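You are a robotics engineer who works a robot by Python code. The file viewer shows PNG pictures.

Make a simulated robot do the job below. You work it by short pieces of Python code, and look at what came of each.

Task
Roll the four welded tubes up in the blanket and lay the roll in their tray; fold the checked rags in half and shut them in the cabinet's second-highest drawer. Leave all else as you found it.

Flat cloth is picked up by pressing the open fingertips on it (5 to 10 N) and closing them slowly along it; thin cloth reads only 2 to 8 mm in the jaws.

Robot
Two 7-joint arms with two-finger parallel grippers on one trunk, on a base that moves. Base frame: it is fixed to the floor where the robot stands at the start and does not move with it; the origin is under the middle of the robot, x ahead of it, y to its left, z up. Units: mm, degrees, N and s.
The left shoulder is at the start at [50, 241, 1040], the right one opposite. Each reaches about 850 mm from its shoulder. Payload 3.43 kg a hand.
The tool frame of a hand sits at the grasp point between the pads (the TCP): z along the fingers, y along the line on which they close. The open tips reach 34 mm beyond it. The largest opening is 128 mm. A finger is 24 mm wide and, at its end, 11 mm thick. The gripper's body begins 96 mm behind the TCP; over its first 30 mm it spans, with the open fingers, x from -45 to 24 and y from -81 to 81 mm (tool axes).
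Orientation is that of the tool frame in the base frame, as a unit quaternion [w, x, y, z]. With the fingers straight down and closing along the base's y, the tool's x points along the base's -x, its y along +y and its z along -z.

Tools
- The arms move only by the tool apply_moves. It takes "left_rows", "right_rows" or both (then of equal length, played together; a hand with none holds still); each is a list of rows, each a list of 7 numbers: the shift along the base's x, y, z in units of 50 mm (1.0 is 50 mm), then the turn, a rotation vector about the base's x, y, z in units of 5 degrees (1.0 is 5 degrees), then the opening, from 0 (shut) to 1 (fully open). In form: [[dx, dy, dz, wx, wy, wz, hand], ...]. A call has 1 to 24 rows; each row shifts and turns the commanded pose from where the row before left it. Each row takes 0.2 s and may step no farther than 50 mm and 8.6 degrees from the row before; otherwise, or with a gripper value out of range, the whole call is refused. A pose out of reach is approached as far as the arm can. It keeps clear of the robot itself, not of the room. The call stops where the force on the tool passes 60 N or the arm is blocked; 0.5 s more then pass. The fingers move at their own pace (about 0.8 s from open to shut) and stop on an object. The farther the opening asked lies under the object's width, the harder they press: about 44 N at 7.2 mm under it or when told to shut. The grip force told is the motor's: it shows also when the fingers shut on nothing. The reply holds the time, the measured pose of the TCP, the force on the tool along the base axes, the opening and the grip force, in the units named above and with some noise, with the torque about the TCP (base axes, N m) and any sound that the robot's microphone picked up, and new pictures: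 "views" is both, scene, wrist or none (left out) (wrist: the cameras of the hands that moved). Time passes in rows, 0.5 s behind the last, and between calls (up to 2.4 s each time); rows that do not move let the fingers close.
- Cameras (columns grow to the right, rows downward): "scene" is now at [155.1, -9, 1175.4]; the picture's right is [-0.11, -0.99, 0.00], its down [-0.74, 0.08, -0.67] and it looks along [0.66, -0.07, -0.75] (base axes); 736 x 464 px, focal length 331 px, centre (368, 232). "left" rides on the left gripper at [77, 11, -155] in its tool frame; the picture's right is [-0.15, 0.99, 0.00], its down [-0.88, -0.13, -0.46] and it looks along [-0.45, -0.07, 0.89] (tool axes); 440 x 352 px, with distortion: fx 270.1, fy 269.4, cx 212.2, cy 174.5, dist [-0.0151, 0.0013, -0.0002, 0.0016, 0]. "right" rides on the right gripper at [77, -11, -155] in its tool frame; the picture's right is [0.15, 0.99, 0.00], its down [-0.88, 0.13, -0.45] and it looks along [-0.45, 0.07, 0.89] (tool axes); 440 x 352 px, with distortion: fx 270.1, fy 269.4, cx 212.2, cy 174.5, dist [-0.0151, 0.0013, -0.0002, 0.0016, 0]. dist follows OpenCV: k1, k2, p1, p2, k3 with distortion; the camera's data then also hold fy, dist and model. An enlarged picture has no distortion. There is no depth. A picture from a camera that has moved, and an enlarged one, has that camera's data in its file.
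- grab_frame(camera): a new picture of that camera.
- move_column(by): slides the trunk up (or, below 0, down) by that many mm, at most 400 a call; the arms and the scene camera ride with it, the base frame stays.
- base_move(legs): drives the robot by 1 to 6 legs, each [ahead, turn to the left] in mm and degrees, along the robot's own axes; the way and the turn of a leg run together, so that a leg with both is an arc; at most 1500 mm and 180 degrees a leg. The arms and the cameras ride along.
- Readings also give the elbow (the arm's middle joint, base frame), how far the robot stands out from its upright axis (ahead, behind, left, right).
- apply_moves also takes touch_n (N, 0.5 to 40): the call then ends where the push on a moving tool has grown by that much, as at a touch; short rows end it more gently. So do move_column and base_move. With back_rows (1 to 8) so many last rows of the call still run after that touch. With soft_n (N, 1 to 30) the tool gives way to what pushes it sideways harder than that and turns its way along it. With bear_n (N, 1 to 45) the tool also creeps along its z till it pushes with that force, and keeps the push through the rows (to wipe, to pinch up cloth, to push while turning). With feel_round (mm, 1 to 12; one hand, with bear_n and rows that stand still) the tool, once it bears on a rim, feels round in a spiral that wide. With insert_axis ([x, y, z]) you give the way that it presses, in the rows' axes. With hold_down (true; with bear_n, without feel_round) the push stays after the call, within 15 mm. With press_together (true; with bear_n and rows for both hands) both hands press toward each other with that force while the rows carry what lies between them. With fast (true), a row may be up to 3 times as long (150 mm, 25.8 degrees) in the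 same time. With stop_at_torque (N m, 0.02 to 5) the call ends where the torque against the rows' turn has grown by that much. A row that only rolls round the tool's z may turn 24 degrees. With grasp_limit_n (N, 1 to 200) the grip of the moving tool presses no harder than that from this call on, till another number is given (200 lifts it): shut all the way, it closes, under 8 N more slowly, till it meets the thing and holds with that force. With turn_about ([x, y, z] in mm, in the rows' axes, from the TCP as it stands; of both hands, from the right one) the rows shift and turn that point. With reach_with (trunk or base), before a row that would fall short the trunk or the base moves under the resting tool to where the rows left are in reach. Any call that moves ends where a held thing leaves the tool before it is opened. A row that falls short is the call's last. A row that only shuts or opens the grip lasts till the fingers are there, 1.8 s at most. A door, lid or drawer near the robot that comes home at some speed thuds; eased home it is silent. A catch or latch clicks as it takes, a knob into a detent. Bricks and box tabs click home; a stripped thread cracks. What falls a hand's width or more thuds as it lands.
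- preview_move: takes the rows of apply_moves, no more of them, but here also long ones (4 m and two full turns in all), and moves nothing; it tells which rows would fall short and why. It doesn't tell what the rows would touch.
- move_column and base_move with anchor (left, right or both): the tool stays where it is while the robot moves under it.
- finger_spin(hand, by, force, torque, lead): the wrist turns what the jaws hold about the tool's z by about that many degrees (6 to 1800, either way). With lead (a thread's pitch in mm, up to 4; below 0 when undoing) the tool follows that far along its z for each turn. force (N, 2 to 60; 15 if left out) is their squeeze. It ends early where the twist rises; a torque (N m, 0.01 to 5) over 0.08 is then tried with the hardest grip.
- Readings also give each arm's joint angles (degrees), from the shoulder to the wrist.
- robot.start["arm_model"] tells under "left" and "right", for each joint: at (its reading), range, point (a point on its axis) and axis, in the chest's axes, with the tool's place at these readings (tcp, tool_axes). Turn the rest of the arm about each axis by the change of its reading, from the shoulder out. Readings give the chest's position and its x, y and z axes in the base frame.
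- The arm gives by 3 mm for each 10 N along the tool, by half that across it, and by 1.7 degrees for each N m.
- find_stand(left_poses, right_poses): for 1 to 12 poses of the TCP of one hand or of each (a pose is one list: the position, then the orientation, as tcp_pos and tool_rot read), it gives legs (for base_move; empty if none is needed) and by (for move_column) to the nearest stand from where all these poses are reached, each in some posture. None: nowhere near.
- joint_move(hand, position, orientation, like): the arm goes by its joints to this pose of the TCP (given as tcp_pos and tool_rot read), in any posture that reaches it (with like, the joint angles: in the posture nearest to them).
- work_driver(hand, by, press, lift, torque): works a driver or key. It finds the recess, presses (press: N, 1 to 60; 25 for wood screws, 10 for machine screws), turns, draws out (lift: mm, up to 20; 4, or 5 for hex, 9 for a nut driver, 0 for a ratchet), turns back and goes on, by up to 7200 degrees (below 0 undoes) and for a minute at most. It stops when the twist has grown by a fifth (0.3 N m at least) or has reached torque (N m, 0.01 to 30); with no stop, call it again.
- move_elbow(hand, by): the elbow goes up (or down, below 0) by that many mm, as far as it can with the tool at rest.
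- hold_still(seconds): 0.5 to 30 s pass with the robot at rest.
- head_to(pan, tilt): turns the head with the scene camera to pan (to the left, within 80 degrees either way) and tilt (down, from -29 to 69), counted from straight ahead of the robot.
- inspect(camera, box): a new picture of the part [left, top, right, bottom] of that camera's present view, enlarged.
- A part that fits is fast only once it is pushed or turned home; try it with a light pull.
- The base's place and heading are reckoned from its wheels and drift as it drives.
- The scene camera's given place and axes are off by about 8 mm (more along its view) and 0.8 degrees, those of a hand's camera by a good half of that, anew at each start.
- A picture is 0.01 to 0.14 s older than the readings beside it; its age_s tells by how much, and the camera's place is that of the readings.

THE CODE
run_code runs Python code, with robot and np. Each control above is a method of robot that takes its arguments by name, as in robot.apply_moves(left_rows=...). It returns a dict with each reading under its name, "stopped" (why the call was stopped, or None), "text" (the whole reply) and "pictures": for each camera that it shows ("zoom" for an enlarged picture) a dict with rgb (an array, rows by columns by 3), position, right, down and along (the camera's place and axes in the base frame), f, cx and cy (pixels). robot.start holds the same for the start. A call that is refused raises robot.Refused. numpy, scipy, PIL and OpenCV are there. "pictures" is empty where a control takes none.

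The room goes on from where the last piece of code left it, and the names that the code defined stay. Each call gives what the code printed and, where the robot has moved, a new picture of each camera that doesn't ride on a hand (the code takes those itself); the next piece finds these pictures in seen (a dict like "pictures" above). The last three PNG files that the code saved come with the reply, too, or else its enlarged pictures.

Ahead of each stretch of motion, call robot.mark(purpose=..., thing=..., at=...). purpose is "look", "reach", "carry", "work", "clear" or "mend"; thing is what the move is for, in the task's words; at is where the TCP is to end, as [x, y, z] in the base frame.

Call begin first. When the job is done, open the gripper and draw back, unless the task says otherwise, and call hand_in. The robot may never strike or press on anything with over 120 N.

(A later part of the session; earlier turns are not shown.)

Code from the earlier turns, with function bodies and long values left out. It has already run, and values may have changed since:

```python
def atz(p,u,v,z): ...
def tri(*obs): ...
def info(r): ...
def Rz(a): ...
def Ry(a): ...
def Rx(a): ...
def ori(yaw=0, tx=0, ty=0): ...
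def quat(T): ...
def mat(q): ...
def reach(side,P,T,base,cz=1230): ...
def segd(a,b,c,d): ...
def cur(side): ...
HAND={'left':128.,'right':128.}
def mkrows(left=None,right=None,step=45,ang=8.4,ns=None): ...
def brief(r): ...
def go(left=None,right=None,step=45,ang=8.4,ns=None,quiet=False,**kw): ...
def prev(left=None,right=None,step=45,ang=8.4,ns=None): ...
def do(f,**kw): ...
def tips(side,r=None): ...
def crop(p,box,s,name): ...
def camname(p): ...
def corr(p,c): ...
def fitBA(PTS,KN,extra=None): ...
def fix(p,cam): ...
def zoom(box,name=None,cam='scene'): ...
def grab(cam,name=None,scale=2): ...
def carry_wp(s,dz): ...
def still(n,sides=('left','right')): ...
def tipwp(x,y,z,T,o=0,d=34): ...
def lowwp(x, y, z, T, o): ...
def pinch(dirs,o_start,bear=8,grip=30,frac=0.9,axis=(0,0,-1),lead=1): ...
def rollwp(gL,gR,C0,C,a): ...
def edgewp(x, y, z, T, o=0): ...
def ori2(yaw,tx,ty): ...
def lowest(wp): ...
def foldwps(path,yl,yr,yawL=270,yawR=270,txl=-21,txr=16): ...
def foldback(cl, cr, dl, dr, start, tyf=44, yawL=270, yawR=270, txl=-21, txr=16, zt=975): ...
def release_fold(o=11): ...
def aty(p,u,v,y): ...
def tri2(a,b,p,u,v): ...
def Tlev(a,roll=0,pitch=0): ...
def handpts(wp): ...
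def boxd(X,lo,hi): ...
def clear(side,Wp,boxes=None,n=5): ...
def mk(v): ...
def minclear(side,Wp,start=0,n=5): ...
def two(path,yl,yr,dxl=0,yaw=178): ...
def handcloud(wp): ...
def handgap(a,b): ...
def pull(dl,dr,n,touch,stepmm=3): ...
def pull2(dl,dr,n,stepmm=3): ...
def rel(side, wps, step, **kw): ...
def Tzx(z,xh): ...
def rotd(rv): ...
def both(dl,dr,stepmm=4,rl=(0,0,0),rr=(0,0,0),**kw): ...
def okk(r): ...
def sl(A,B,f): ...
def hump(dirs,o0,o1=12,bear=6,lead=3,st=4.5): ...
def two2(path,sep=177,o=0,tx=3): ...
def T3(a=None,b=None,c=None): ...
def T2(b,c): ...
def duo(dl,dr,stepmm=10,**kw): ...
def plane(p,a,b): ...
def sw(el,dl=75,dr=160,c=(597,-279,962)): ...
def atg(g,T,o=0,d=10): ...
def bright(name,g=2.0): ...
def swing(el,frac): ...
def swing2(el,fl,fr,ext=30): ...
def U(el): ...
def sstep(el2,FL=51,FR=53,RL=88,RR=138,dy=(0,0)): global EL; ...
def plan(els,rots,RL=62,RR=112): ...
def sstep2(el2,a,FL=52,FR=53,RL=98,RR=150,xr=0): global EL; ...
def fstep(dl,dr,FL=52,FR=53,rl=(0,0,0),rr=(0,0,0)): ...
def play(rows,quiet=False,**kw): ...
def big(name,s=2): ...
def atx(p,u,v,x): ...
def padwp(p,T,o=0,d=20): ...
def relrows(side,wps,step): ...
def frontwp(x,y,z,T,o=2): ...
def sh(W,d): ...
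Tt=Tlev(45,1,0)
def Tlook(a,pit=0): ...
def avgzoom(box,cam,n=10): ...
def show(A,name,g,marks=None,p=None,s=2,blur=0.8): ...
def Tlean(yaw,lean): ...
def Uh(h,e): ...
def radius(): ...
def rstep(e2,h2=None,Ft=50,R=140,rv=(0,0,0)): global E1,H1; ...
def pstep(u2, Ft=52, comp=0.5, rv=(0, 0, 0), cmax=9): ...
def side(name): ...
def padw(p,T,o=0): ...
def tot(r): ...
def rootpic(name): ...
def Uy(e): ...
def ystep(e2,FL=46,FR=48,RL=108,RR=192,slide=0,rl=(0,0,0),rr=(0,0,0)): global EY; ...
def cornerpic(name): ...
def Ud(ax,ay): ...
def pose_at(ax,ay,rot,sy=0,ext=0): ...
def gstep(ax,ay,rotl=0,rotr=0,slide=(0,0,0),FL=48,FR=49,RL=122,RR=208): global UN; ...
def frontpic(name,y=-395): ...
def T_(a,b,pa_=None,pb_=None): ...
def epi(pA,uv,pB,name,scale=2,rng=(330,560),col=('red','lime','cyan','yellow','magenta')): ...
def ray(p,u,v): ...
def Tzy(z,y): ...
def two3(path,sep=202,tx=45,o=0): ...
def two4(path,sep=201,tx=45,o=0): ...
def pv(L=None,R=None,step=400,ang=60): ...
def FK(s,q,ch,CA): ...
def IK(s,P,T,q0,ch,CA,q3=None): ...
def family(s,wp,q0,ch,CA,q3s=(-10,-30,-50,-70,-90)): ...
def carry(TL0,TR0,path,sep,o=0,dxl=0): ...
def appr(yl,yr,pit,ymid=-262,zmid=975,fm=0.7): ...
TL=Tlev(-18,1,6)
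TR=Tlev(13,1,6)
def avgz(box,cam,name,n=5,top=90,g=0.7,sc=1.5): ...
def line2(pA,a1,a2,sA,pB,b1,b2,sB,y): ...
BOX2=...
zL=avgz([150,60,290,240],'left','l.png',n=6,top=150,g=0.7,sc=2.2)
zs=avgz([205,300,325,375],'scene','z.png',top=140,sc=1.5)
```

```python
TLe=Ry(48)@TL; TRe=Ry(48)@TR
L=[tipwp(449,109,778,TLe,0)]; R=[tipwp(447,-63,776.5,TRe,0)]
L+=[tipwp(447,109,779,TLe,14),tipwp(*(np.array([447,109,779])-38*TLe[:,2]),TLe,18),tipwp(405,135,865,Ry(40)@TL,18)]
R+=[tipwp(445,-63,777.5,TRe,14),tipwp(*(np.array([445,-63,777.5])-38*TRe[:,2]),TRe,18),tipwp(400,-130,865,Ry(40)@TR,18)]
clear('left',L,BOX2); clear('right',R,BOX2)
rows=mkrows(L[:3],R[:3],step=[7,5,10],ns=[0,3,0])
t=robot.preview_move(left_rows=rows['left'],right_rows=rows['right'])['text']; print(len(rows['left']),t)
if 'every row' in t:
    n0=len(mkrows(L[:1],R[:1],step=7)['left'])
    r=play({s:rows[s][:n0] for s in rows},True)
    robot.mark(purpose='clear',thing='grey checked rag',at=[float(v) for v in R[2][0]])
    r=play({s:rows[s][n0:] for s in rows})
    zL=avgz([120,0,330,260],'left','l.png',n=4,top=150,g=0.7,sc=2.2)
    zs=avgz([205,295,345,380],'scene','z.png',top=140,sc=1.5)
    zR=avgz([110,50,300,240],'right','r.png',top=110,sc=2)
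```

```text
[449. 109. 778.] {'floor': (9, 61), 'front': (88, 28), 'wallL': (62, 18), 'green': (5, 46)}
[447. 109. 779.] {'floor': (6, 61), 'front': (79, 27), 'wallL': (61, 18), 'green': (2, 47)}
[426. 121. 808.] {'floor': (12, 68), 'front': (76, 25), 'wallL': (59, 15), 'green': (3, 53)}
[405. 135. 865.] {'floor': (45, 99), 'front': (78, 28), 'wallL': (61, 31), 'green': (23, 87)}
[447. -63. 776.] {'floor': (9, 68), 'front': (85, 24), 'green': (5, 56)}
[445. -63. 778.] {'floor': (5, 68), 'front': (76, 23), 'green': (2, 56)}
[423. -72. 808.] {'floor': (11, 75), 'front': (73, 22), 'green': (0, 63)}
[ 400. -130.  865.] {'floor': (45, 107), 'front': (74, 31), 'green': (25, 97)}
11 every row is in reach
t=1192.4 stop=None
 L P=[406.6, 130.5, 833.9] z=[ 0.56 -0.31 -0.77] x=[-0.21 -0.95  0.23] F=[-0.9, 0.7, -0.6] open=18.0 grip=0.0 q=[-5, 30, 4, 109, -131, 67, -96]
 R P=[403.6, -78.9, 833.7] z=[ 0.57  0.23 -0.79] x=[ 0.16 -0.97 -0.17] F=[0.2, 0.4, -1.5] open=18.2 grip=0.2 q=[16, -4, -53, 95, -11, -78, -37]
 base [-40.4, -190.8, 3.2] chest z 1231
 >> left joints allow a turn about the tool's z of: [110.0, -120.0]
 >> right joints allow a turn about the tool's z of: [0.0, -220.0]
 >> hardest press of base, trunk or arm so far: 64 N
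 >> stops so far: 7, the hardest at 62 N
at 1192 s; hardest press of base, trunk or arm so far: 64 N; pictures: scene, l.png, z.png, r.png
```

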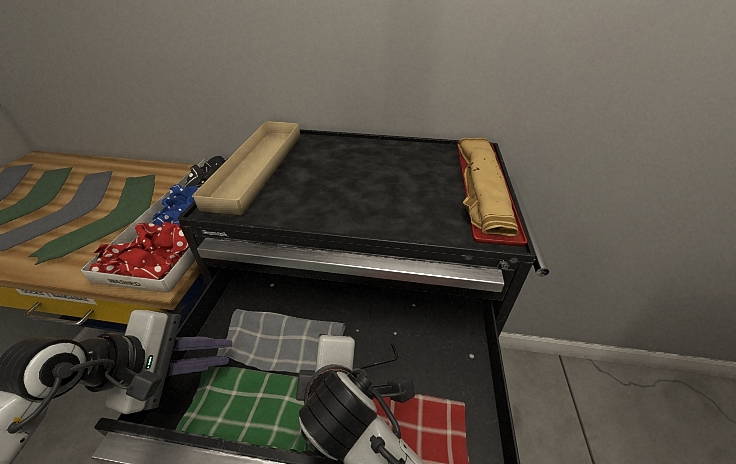

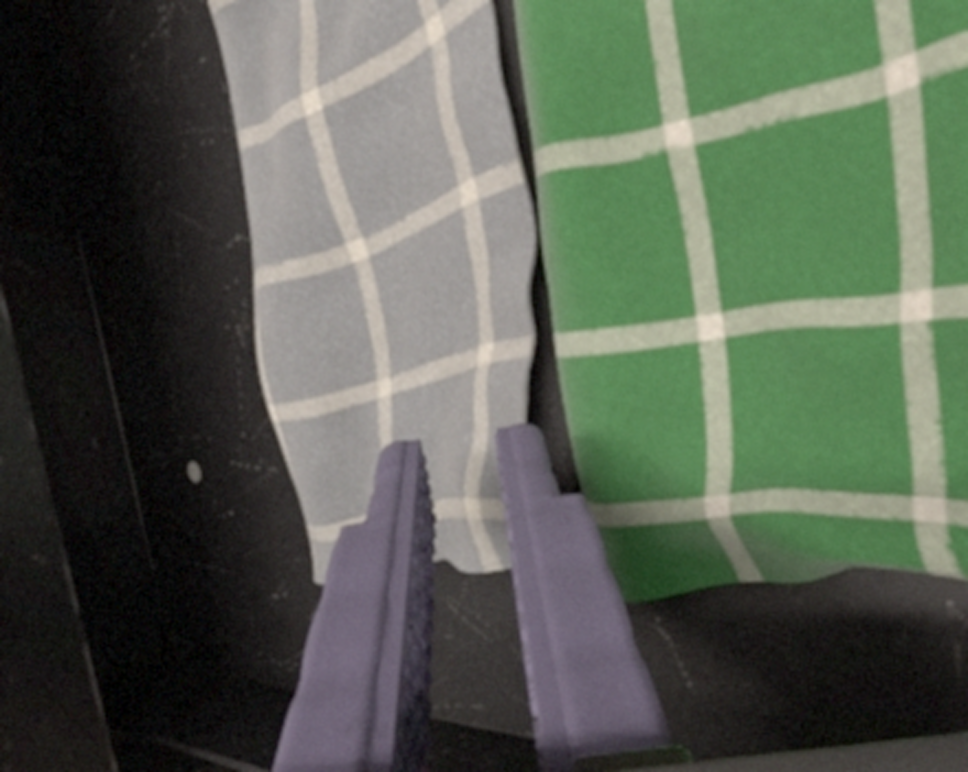

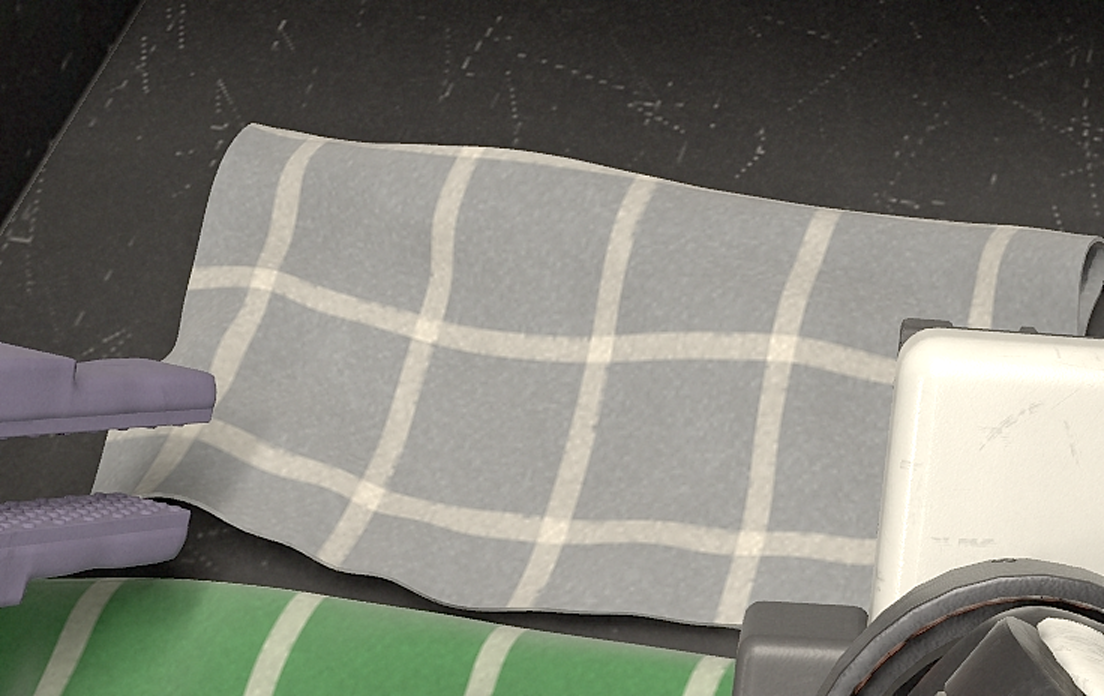

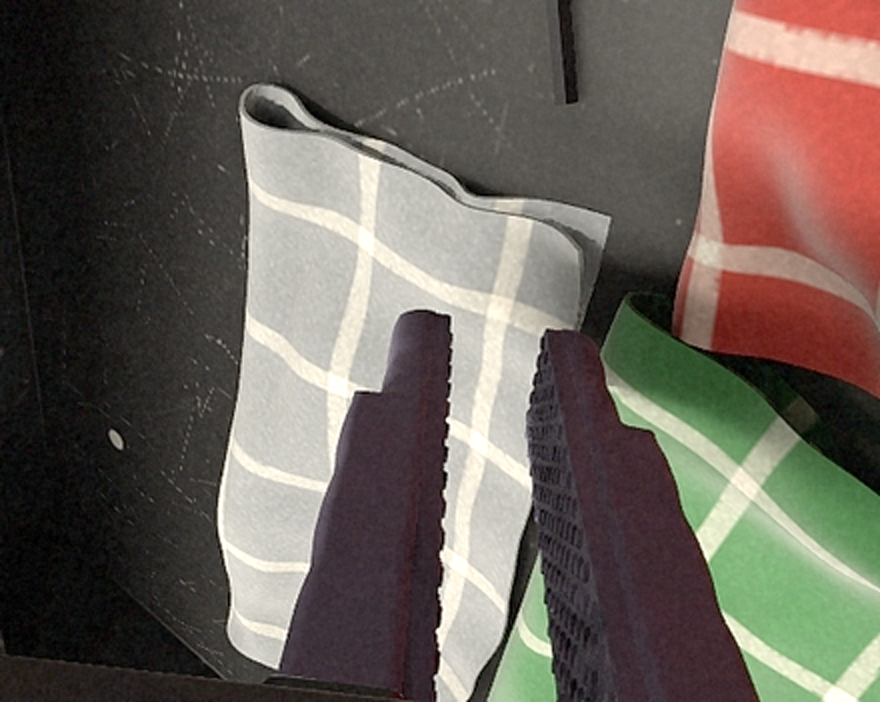

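```python
for nm,a,b in [('hem2',(330,563),(530,346)),('hem3',(520,605),(524,174)),('s1',(198,432),(474,510)),('s2',(367,497),(486,352)),('s3',(553,531),(469,191)),('s4',(748,547),(433,30)),
   ('t2',(428,330),(384,390)),('t3',(600,347),(358,250)),('t4',(781,348),(311,101)),('f2',(470,148),(275,413)),('f3',(647,178),(256,276)),('f4',(828,211),(240,139)),('fL',(252,124),(316,582))]:
    X,e=tri((zs,a[0]/1.5,a[1]/1.5),(zL,b[0]/2.2,b[1]/2.2)); print(nm,X.round(0),e)
for nm,a,b in [('s4',(748,547),(478,441)),('t4',(781,348),(339,384)),('f4',(828,211),(249,324)),('f5',(1007,227),(250,188))]:
    X,e=tri((zs,a[0]/1.5,a[1]/1.5),(zR,b[0]/2,b[1]/2)); print('R',nm,X.round(0),e)
print('low right corner',atz(zR,611/2,216/2,762).round(0),'top right',atz(zR,583/2,255/2,770).round(0))
print('top left corner',atz(zs,92/1.5,492/1.5,766).round(0))
```

```text
hem2 [427.  89. 766.] [0.5, 0.5]
hem3 [424.  41. 761.] [0.3, 0.3]
s1 [457. 137. 767.] [1.7, 1.7]
s2 [446.  88. 762.] [0.2, 0.2]
s3 [444.  40. 761.] [0.0, 0.0]
s4 [448.  -8. 759.] [0.8, 0.8]
t2 [497.  93. 757.] [0.7, 0.7]
t3 [495.  45. 760.] [0.2, 0.2]
t4 [497.  -4. 767.] [0.0, 0.0]
f2 [542.  95. 773.] [0.6, 0.6]
f3 [540.  44. 771.] [1.0, 1.0]
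f4 [540.  -6. 765.] [0.8, 0.8]
fL [550. 165. 762.] [0.7, 0.7]
R s4 [447.  -9. 761.] [1.3, 1.3]
R t4 [496.  -5. 769.] [0.5, 0.5]
R f4 [537.  -7. 770.] [0.5, 0.5]
R f5 [535. -56. 773.] [1.1, 1.1]
low right corner [427. -92. 762.] top right [428. -84. 770.]
top left corner [437. 154. 766.]
at 1192 s; hardest press of base, trunk or arm so far: 64 N; pictures: none, as the robot has not moved
```

```python
L=[tipwp(415,135,885,Ry(44)@TL,40),tipwp(420,190,960,Ry(35)@Tlev(-30,1,6),60)]
L+=[L[-1]]*2
def rpath(y2,x2,z2,yaw2,pit2):
    return [tipwp(405,-110,885,Ry(42)@TR,14),tipwp(x2,y2,z2,Tlev(yaw2,1,pit2),6),tipwp(200,-320,925,Tlev(47,1,3),2),frontwp(208,-308,822,Tt,2)]
for par in [(-250,340,955,40,20),(-270,350,955,45,15),(-240,330,950,50,15)]:
    R=rpath(*par)
    push=[frontwp(552,-315,822,Tt,2)]
    rows=mkrows(L+L[-1:],R+push,step=[40,45,45,40,120])
    print(par,len(rows['left']),robot.preview_move(left_rows=rows['left'],right_rows=rows['right'])['text'])
clear('left',L[:2],BOX2); clear('right',R,BOX2)
```

```text
(-250, 340, 955, 40, 20) 18 right hand would fall short: row 8, 9 (row 8: joint 4 at its end (1 is at the shoulder); short by 25.0 mm and 5.0 degrees; another posture of the arm reaches the last pose; with reach_with the robot looks for a place from which the rows are in reach)
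(-270, 350, 955, 45, 15) 19 every row is in reach
(-240, 330, 950, 50, 15) 19 every row is in reach
[415. 135. 885.] {'floor': (47, 104), 'front': (80, 33), 'wallL': (62, 35), 'green': (25, 91)}
[420. 190. 960.] {}
[ 405. -110.  885.] {'floor': (49, 110), 'front': (78, 35), 'green': (27, 101)}
[ 330. -240.  950.] {}
[ 200. -320.  925.] {'front': (77, 52), 'wallR': (90, 59)}
[ 200. -300.  821.] {'floor': (51, 100), 'front': (14, 100), 'wallR': (55, 95)}
at 1192 s; hardest press of base, trunk or arm so far: 64 N; pictures: scene
```

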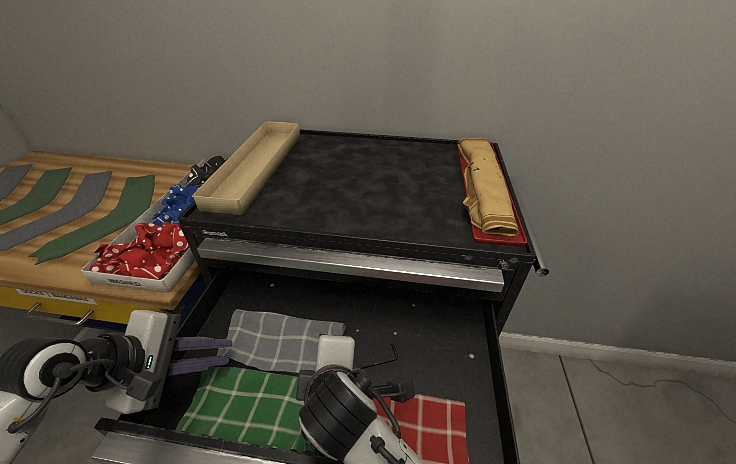

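```python
R=[tipwp(405,-110,885,Ry(42)@TR,14),tipwp(355,-290,950,Tlev(46,1,12),6),tipwp(200,-335,915,Tlev(47,1,2),2),frontwp(208,-312,822,Tt,2)]
push=[frontwp(552,-319,822,Tt,2)]
rows=mkrows(L+L[-1:],R+push,step=[40,42,42,40,120])
t=robot.preview_move(left_rows=rows['left'],right_rows=rows['right'])['text']; print(len(rows['left']),t)
clear('right',R,BOX2)
if 'every row' in t:
    robot.mark(purpose='clear',thing='grey checked rag',at=[float(v) for v in R[1][0]])
    r=play(mkrows(L[:2],R[:2],step=[36,36]))
    print(r['left_elbow'],r['right_elbow'])
    zs=zoom([150,270,480,464],'z.png'); pl=grab('left','l.png')
```

```text
19 every row is in reach
[ 405. -110.  885.] {'floor': (49, 110), 'front': (78, 35), 'green': (27, 101)}
[ 355. -290.  950.] {}
[ 200. -335.  915.] {'front': (68, 54), 'wallR': (77, 47)}
[ 200. -304.  821.] {'floor': (51, 100), 'front': (14, 100), 'wallR': (48, 97)}
t=1194.9 stop=None
 L P=[398.3, 206.7, 980.2] z=[ 0.65 -0.5  -0.58] x=[-0.41 -0.87  0.29] F=[-1.9, 1.2, -0.6] open=60.2 grip=0.0 q=[-6, 40, 27, 109, -97, 76, -113]
 R P=[332.2, -313.7, 958.2] z=[ 0.68  0.7  -0.21] x=[ 0.72 -0.7  -0.  ] F=[-0.7, -0.4, -1.0] open=6.5 grip=0.0 q=[-28, 59, -18, 134, -27, -4, -26]
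 base [-40.4, -190.9, 3.2] chest z 1231
 >> left joints allow a turn about the tool's z of: [60.0, -300.0]
 >> right joints allow a turn about the tool's z of: [320.0, -200.0]
 >> hardest press of base, trunk or arm so far: 64 N
 >> stops so far: 7, the hardest at 62 N
[-23.0, 259.0, 1000.0] [-26.0, -695.0, 1078.0]
at 1195 s; hardest press of base, trunk or arm so far: 64 N; pictures: scene, z.png, l.png
```

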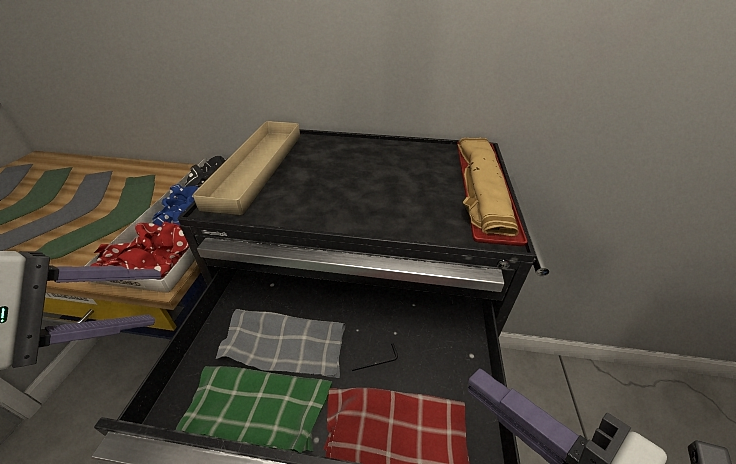

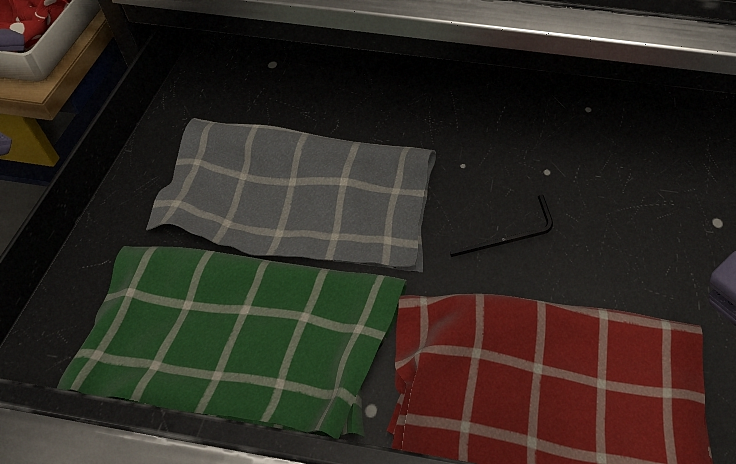

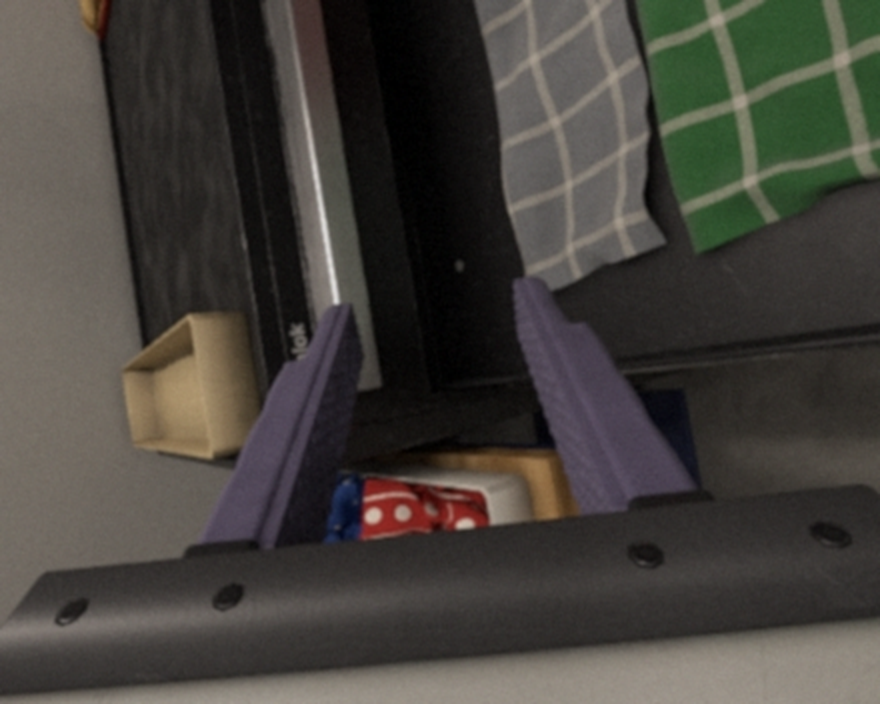

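```python
zs=avgz([205,298,355,388],'scene','z.png',top=140,sc=1.6)
zL=avgz([230,0,360,160],'left','l.png',n=4,top=150,g=0.7,sc=2.2)
zr=grab('right','r.png')
```

```text
at 1195 s; hardest press of base, trunk or arm so far: 64 N; pictures: z.png, l.png, r.png
```

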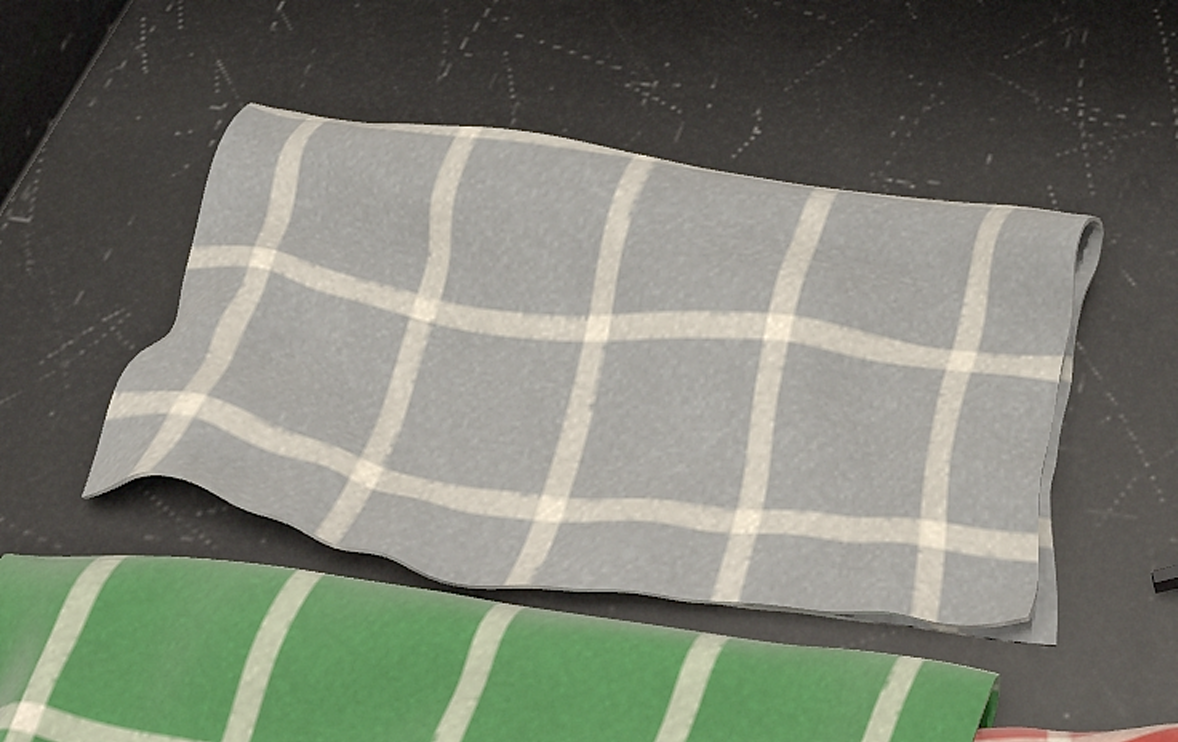

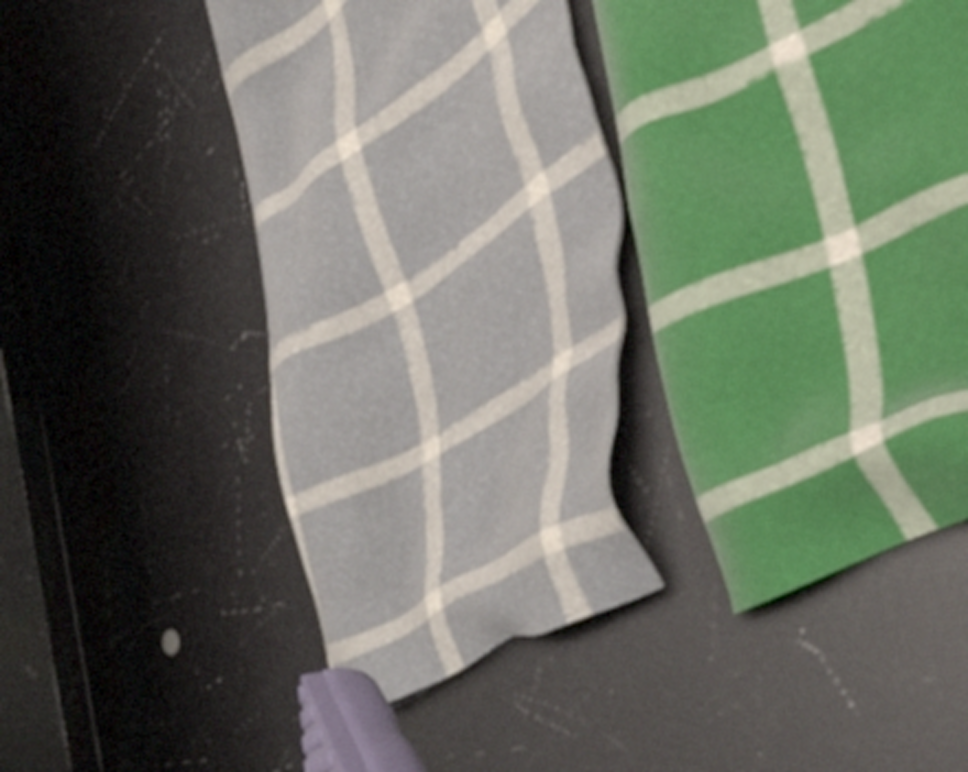

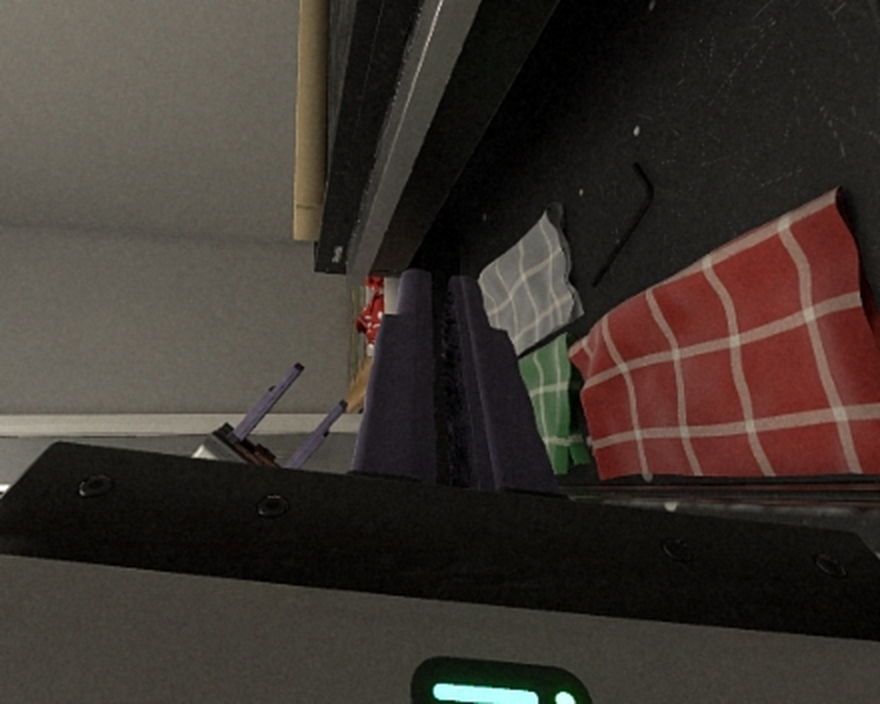

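```python
Rr=R[2:]
rowsA=mkrows(None,Rr,step=[36,26])
t=robot.preview_move(right_rows=rowsA['right'])['text']; print(t)
if 'every row' in t:
    robot.mark(purpose='reach',thing="cabinet's second-highest drawer",at=[float(v) for v in Rr[-1][0]])
    r=play(rowsA); print(r['right_elbow'])
    F,H=handpts(cur('right')); f=F[np.argmax(F[:,0])]; print(f.round(1))
    if not r['stopped'] and abs(f[2]-822)<14:
        d=np.array([1,-0.02,0.])
        tot_=532-f[0]; st_=np.array([6,6,6,8,12,17]+[21]*11+[17,12,8],float); st_[6:17]+=(tot_-st_.sum())/11
        rows=[[*(float(v) for v in d*s/50),0,0,0,HAND['right']/128] for s in st_]
        t=robot.preview_move(right_rows=rows)['text']; print(t)
        if 'every row' in t:
            robot.mark(purpose='work',thing="cabinet's second-highest drawer",at=[float(v) for v in frontwp(553,-319,822,Tt,2)[0]])
            r=play({'right':rows})
            F,H=handpts(cur('right')); print(F[np.argmax(F[:,0])].round(1))
            zs=zoom([180,220,560,400],'z.png')
```

```text
every row is in reach
t=1197.4 stop=None
 L P=[398.2, 206.9, 979.8] z=[ 0.65 -0.5  -0.58] x=[-0.41 -0.87  0.28] F=[-1.7, 0.2, 0.8] open=60.2 grip=0.0 q=[-5, 39, 27, 109, -98, 76, -113]
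 R P=[175.5, -327.1, 820.6] z=[0.71 0.71 0.  ] x=[ 0.71 -0.71  0.  ] F=[-1.5, -1.7, 0.7] open=0.0 grip=30.4 q=[-52, 10, 2, 101, -43, 56, -52]
 base [-40.4, -190.8, 3.2] chest z 1231
 >> right joints allow a turn about the tool's z of: [20.0, -20.0]
 >> hardest press of base, trunk or arm so far: 64 N
 >> stops so far: 7, the hardest at 62 N
[-205.0, -498.0, 1031.0]
[ 208.1 -311.5  809.7]
every row is in reach
t=1201.7 stop=None
 L P=[398.2, 206.8, 979.9] z=[ 0.65 -0.5  -0.58] x=[-0.41 -0.87  0.29] F=[-1.5, 0.1, 0.6] open=60.2 grip=0.1 q=[-5, 39, 27, 109, -98, 76, -113]
 R P=[499.1, -333.5, 820.4] z=[0.71 0.71 0.  ] x=[ 0.71 -0.71  0.  ] F=[-5.3, -2.3, -0.4] open=0.0 grip=30.8 q=[1, 18, -9, 70, -47, 42, -29]
 base [-40.4, -190.8, 3.2] chest z 1231
 >> right joints allow a turn about the tool's z of: [260.0, -150.0]
 >> hardest press of base, trunk or arm so far: 64 N
 >> stops so far: 7, the hardest at 62 N
[ 531.7 -318.   809.5]
at 1202 s; hardest press of base, trunk or arm so far: 64 N; pictures: scene, z.png
```

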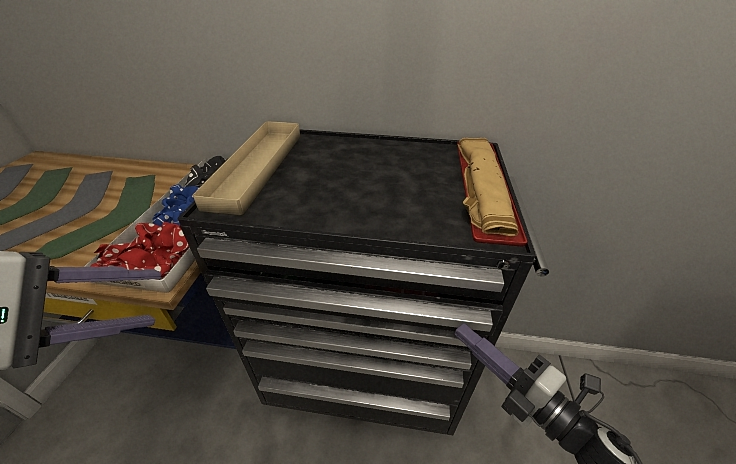

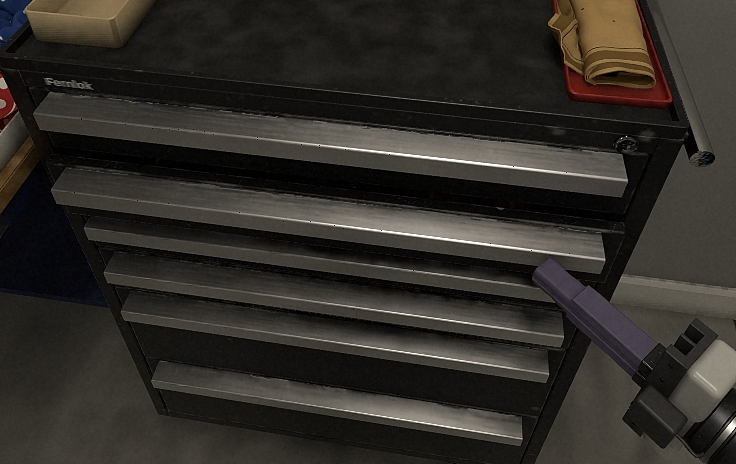

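```python
d=np.array([1,-0.02,0.])
rows=[[*(float(v) for v in d*s/50),0,0,0,HAND['right']/128] for s in (5,5,4,4,3,2,2)]
r=play({'right':rows},touch_n=12)
F,H=handpts(cur('right')); print(F[np.argmax(F[:,0])].round(1))
print([ln for ln in r['text'].split('\n') if 'click' in ln or 'stop' in ln])
zs=zoom([180,220,560,400],'z.png')
```

```text
!! heard: click
t=1203.4 stop=None
 L P=[397.3, 206.6, 980.4] z=[ 0.65 -0.5  -0.58] x=[-0.41 -0.87  0.28] F=[-1.4, 0.1, 0.6] open=60.2 grip=0.1 q=[-5, 39, 27, 109, -98, 76, -113]
 R P=[520.0, -334.0, 820.7] z=[0.7  0.71 0.  ] x=[ 0.71 -0.7   0.  ] F=[-14.4, -1.8, 1.3] open=0.0 grip=30.8 q=[6, 18, -10, 65, -47, 44, -29]
 base [-40.6, -190.9, 3.1] chest z 1231
 >> right joints allow a turn about the tool's z of: [250.0, -150.0]
 >> heard: click
 >> hardest press of base, trunk or arm so far: 64 N
 >> stops so far: 7, the hardest at 62 N
[ 552.5 -318.3  809.8]
['heard: click', 'stops so far: 7, the hardest at 62 N']
at 1203 s; hardest press of base, trunk or arm so far: 64 N; pictures: scene, z.png
```

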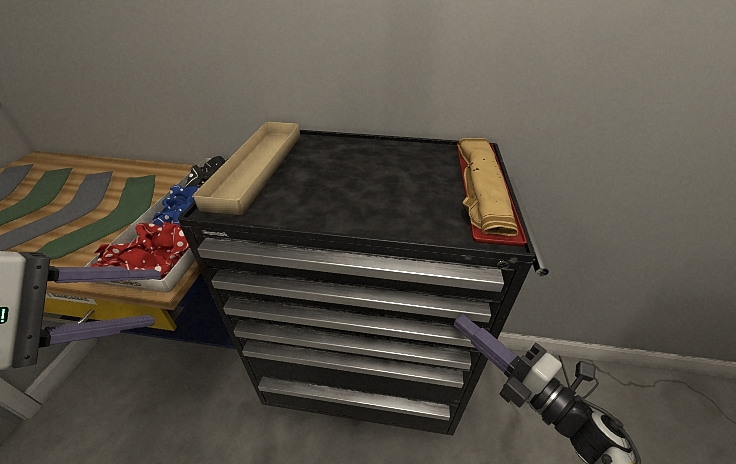

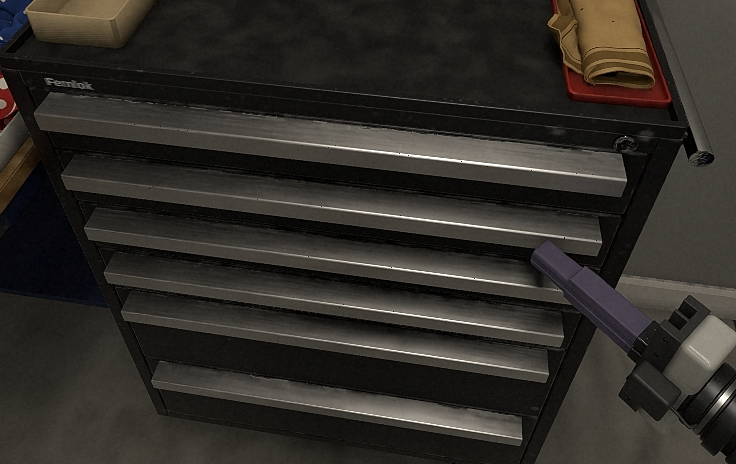

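```python
P,T,_=cur('right')
R=[(P+[-30,-10,0],T,2),(P+[-150,-60,30],T,60)]
rows=mkrows(None,R,step=[15,35])
t=robot.preview_move(right_rows=rows['right'])['text']; print(t)
if 'every row' in t:
    robot.mark(purpose='clear',thing="cabinet's second-highest drawer",at=[float(v) for v in R[-1][0]])
    r=play(rows)
    p=grab('scene','s.png')
    z1=avgz([430,125,560,255],'scene','z.png',top=200,g=0.8,sc=1.6)
    z2=zoom([0,130,260,330],'z2.png')
```

```text
every row is in reach
t=1205.3 stop=None
 L P=[398.3, 206.9, 979.7] z=[ 0.65 -0.5  -0.58] x=[-0.41 -0.87  0.29] F=[-0.6, 0.9, 0.4] open=60.2 grip=0.2 q=[-5, 39, 27, 109, -98, 76, -113]
 R P=[375.0, -394.1, 850.8] z=[ 0.71  0.71 -0.  ] x=[ 0.71 -0.71  0.  ] F=[0.4, -0.5, -0.1] open=59.8 grip=0.1 q=[-24, 25, 1, 94, -43, 45, -28]
 base [-40.4, -190.8, 3.2] chest z 1231
 >> right joints allow a turn about the tool's z of: [260.0, -160.0]
 >> hardest press of base, trunk or arm so far: 64 N
 >> stops so far: 7, the hardest at 62 N
at 1205 s; hardest press of base, trunk or arm so far: 64 N; pictures: scene, s.png, z.png, z2.png
```

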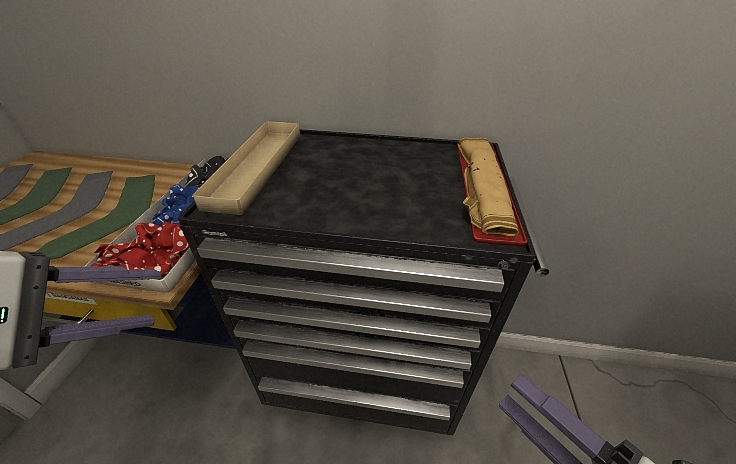

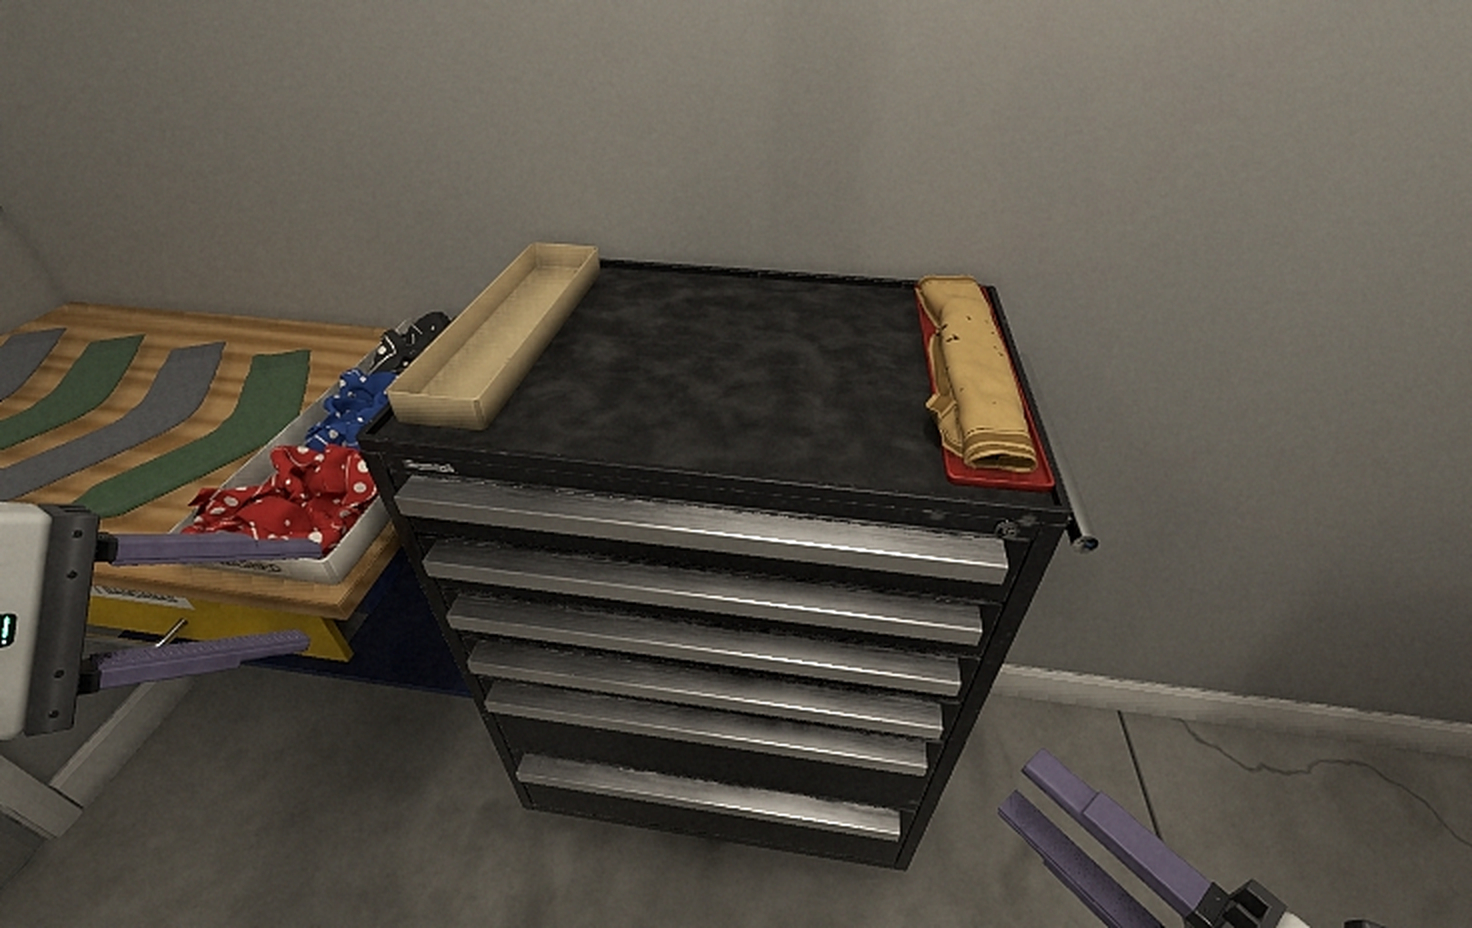

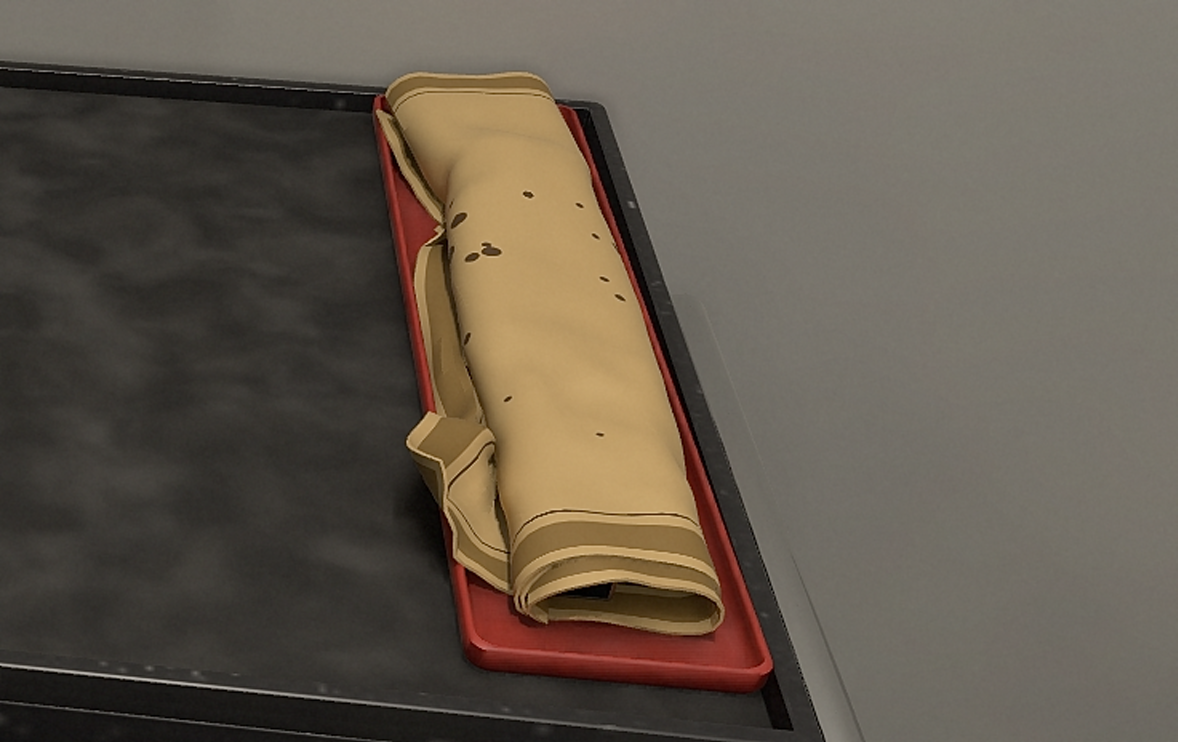

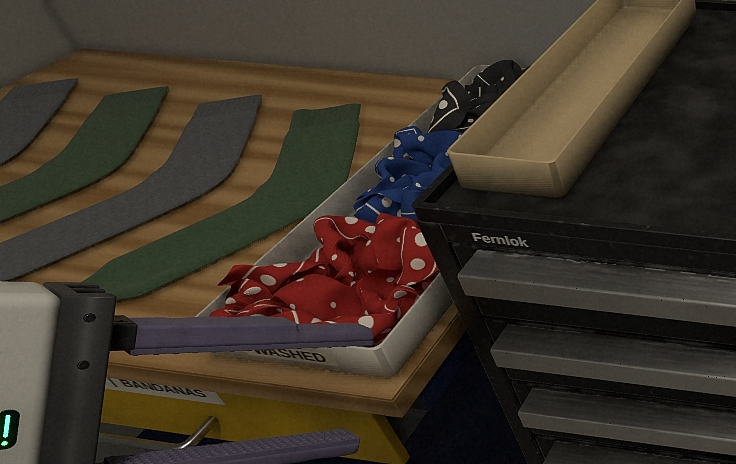

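Request:
hand_in()

```text
Handed in.
```

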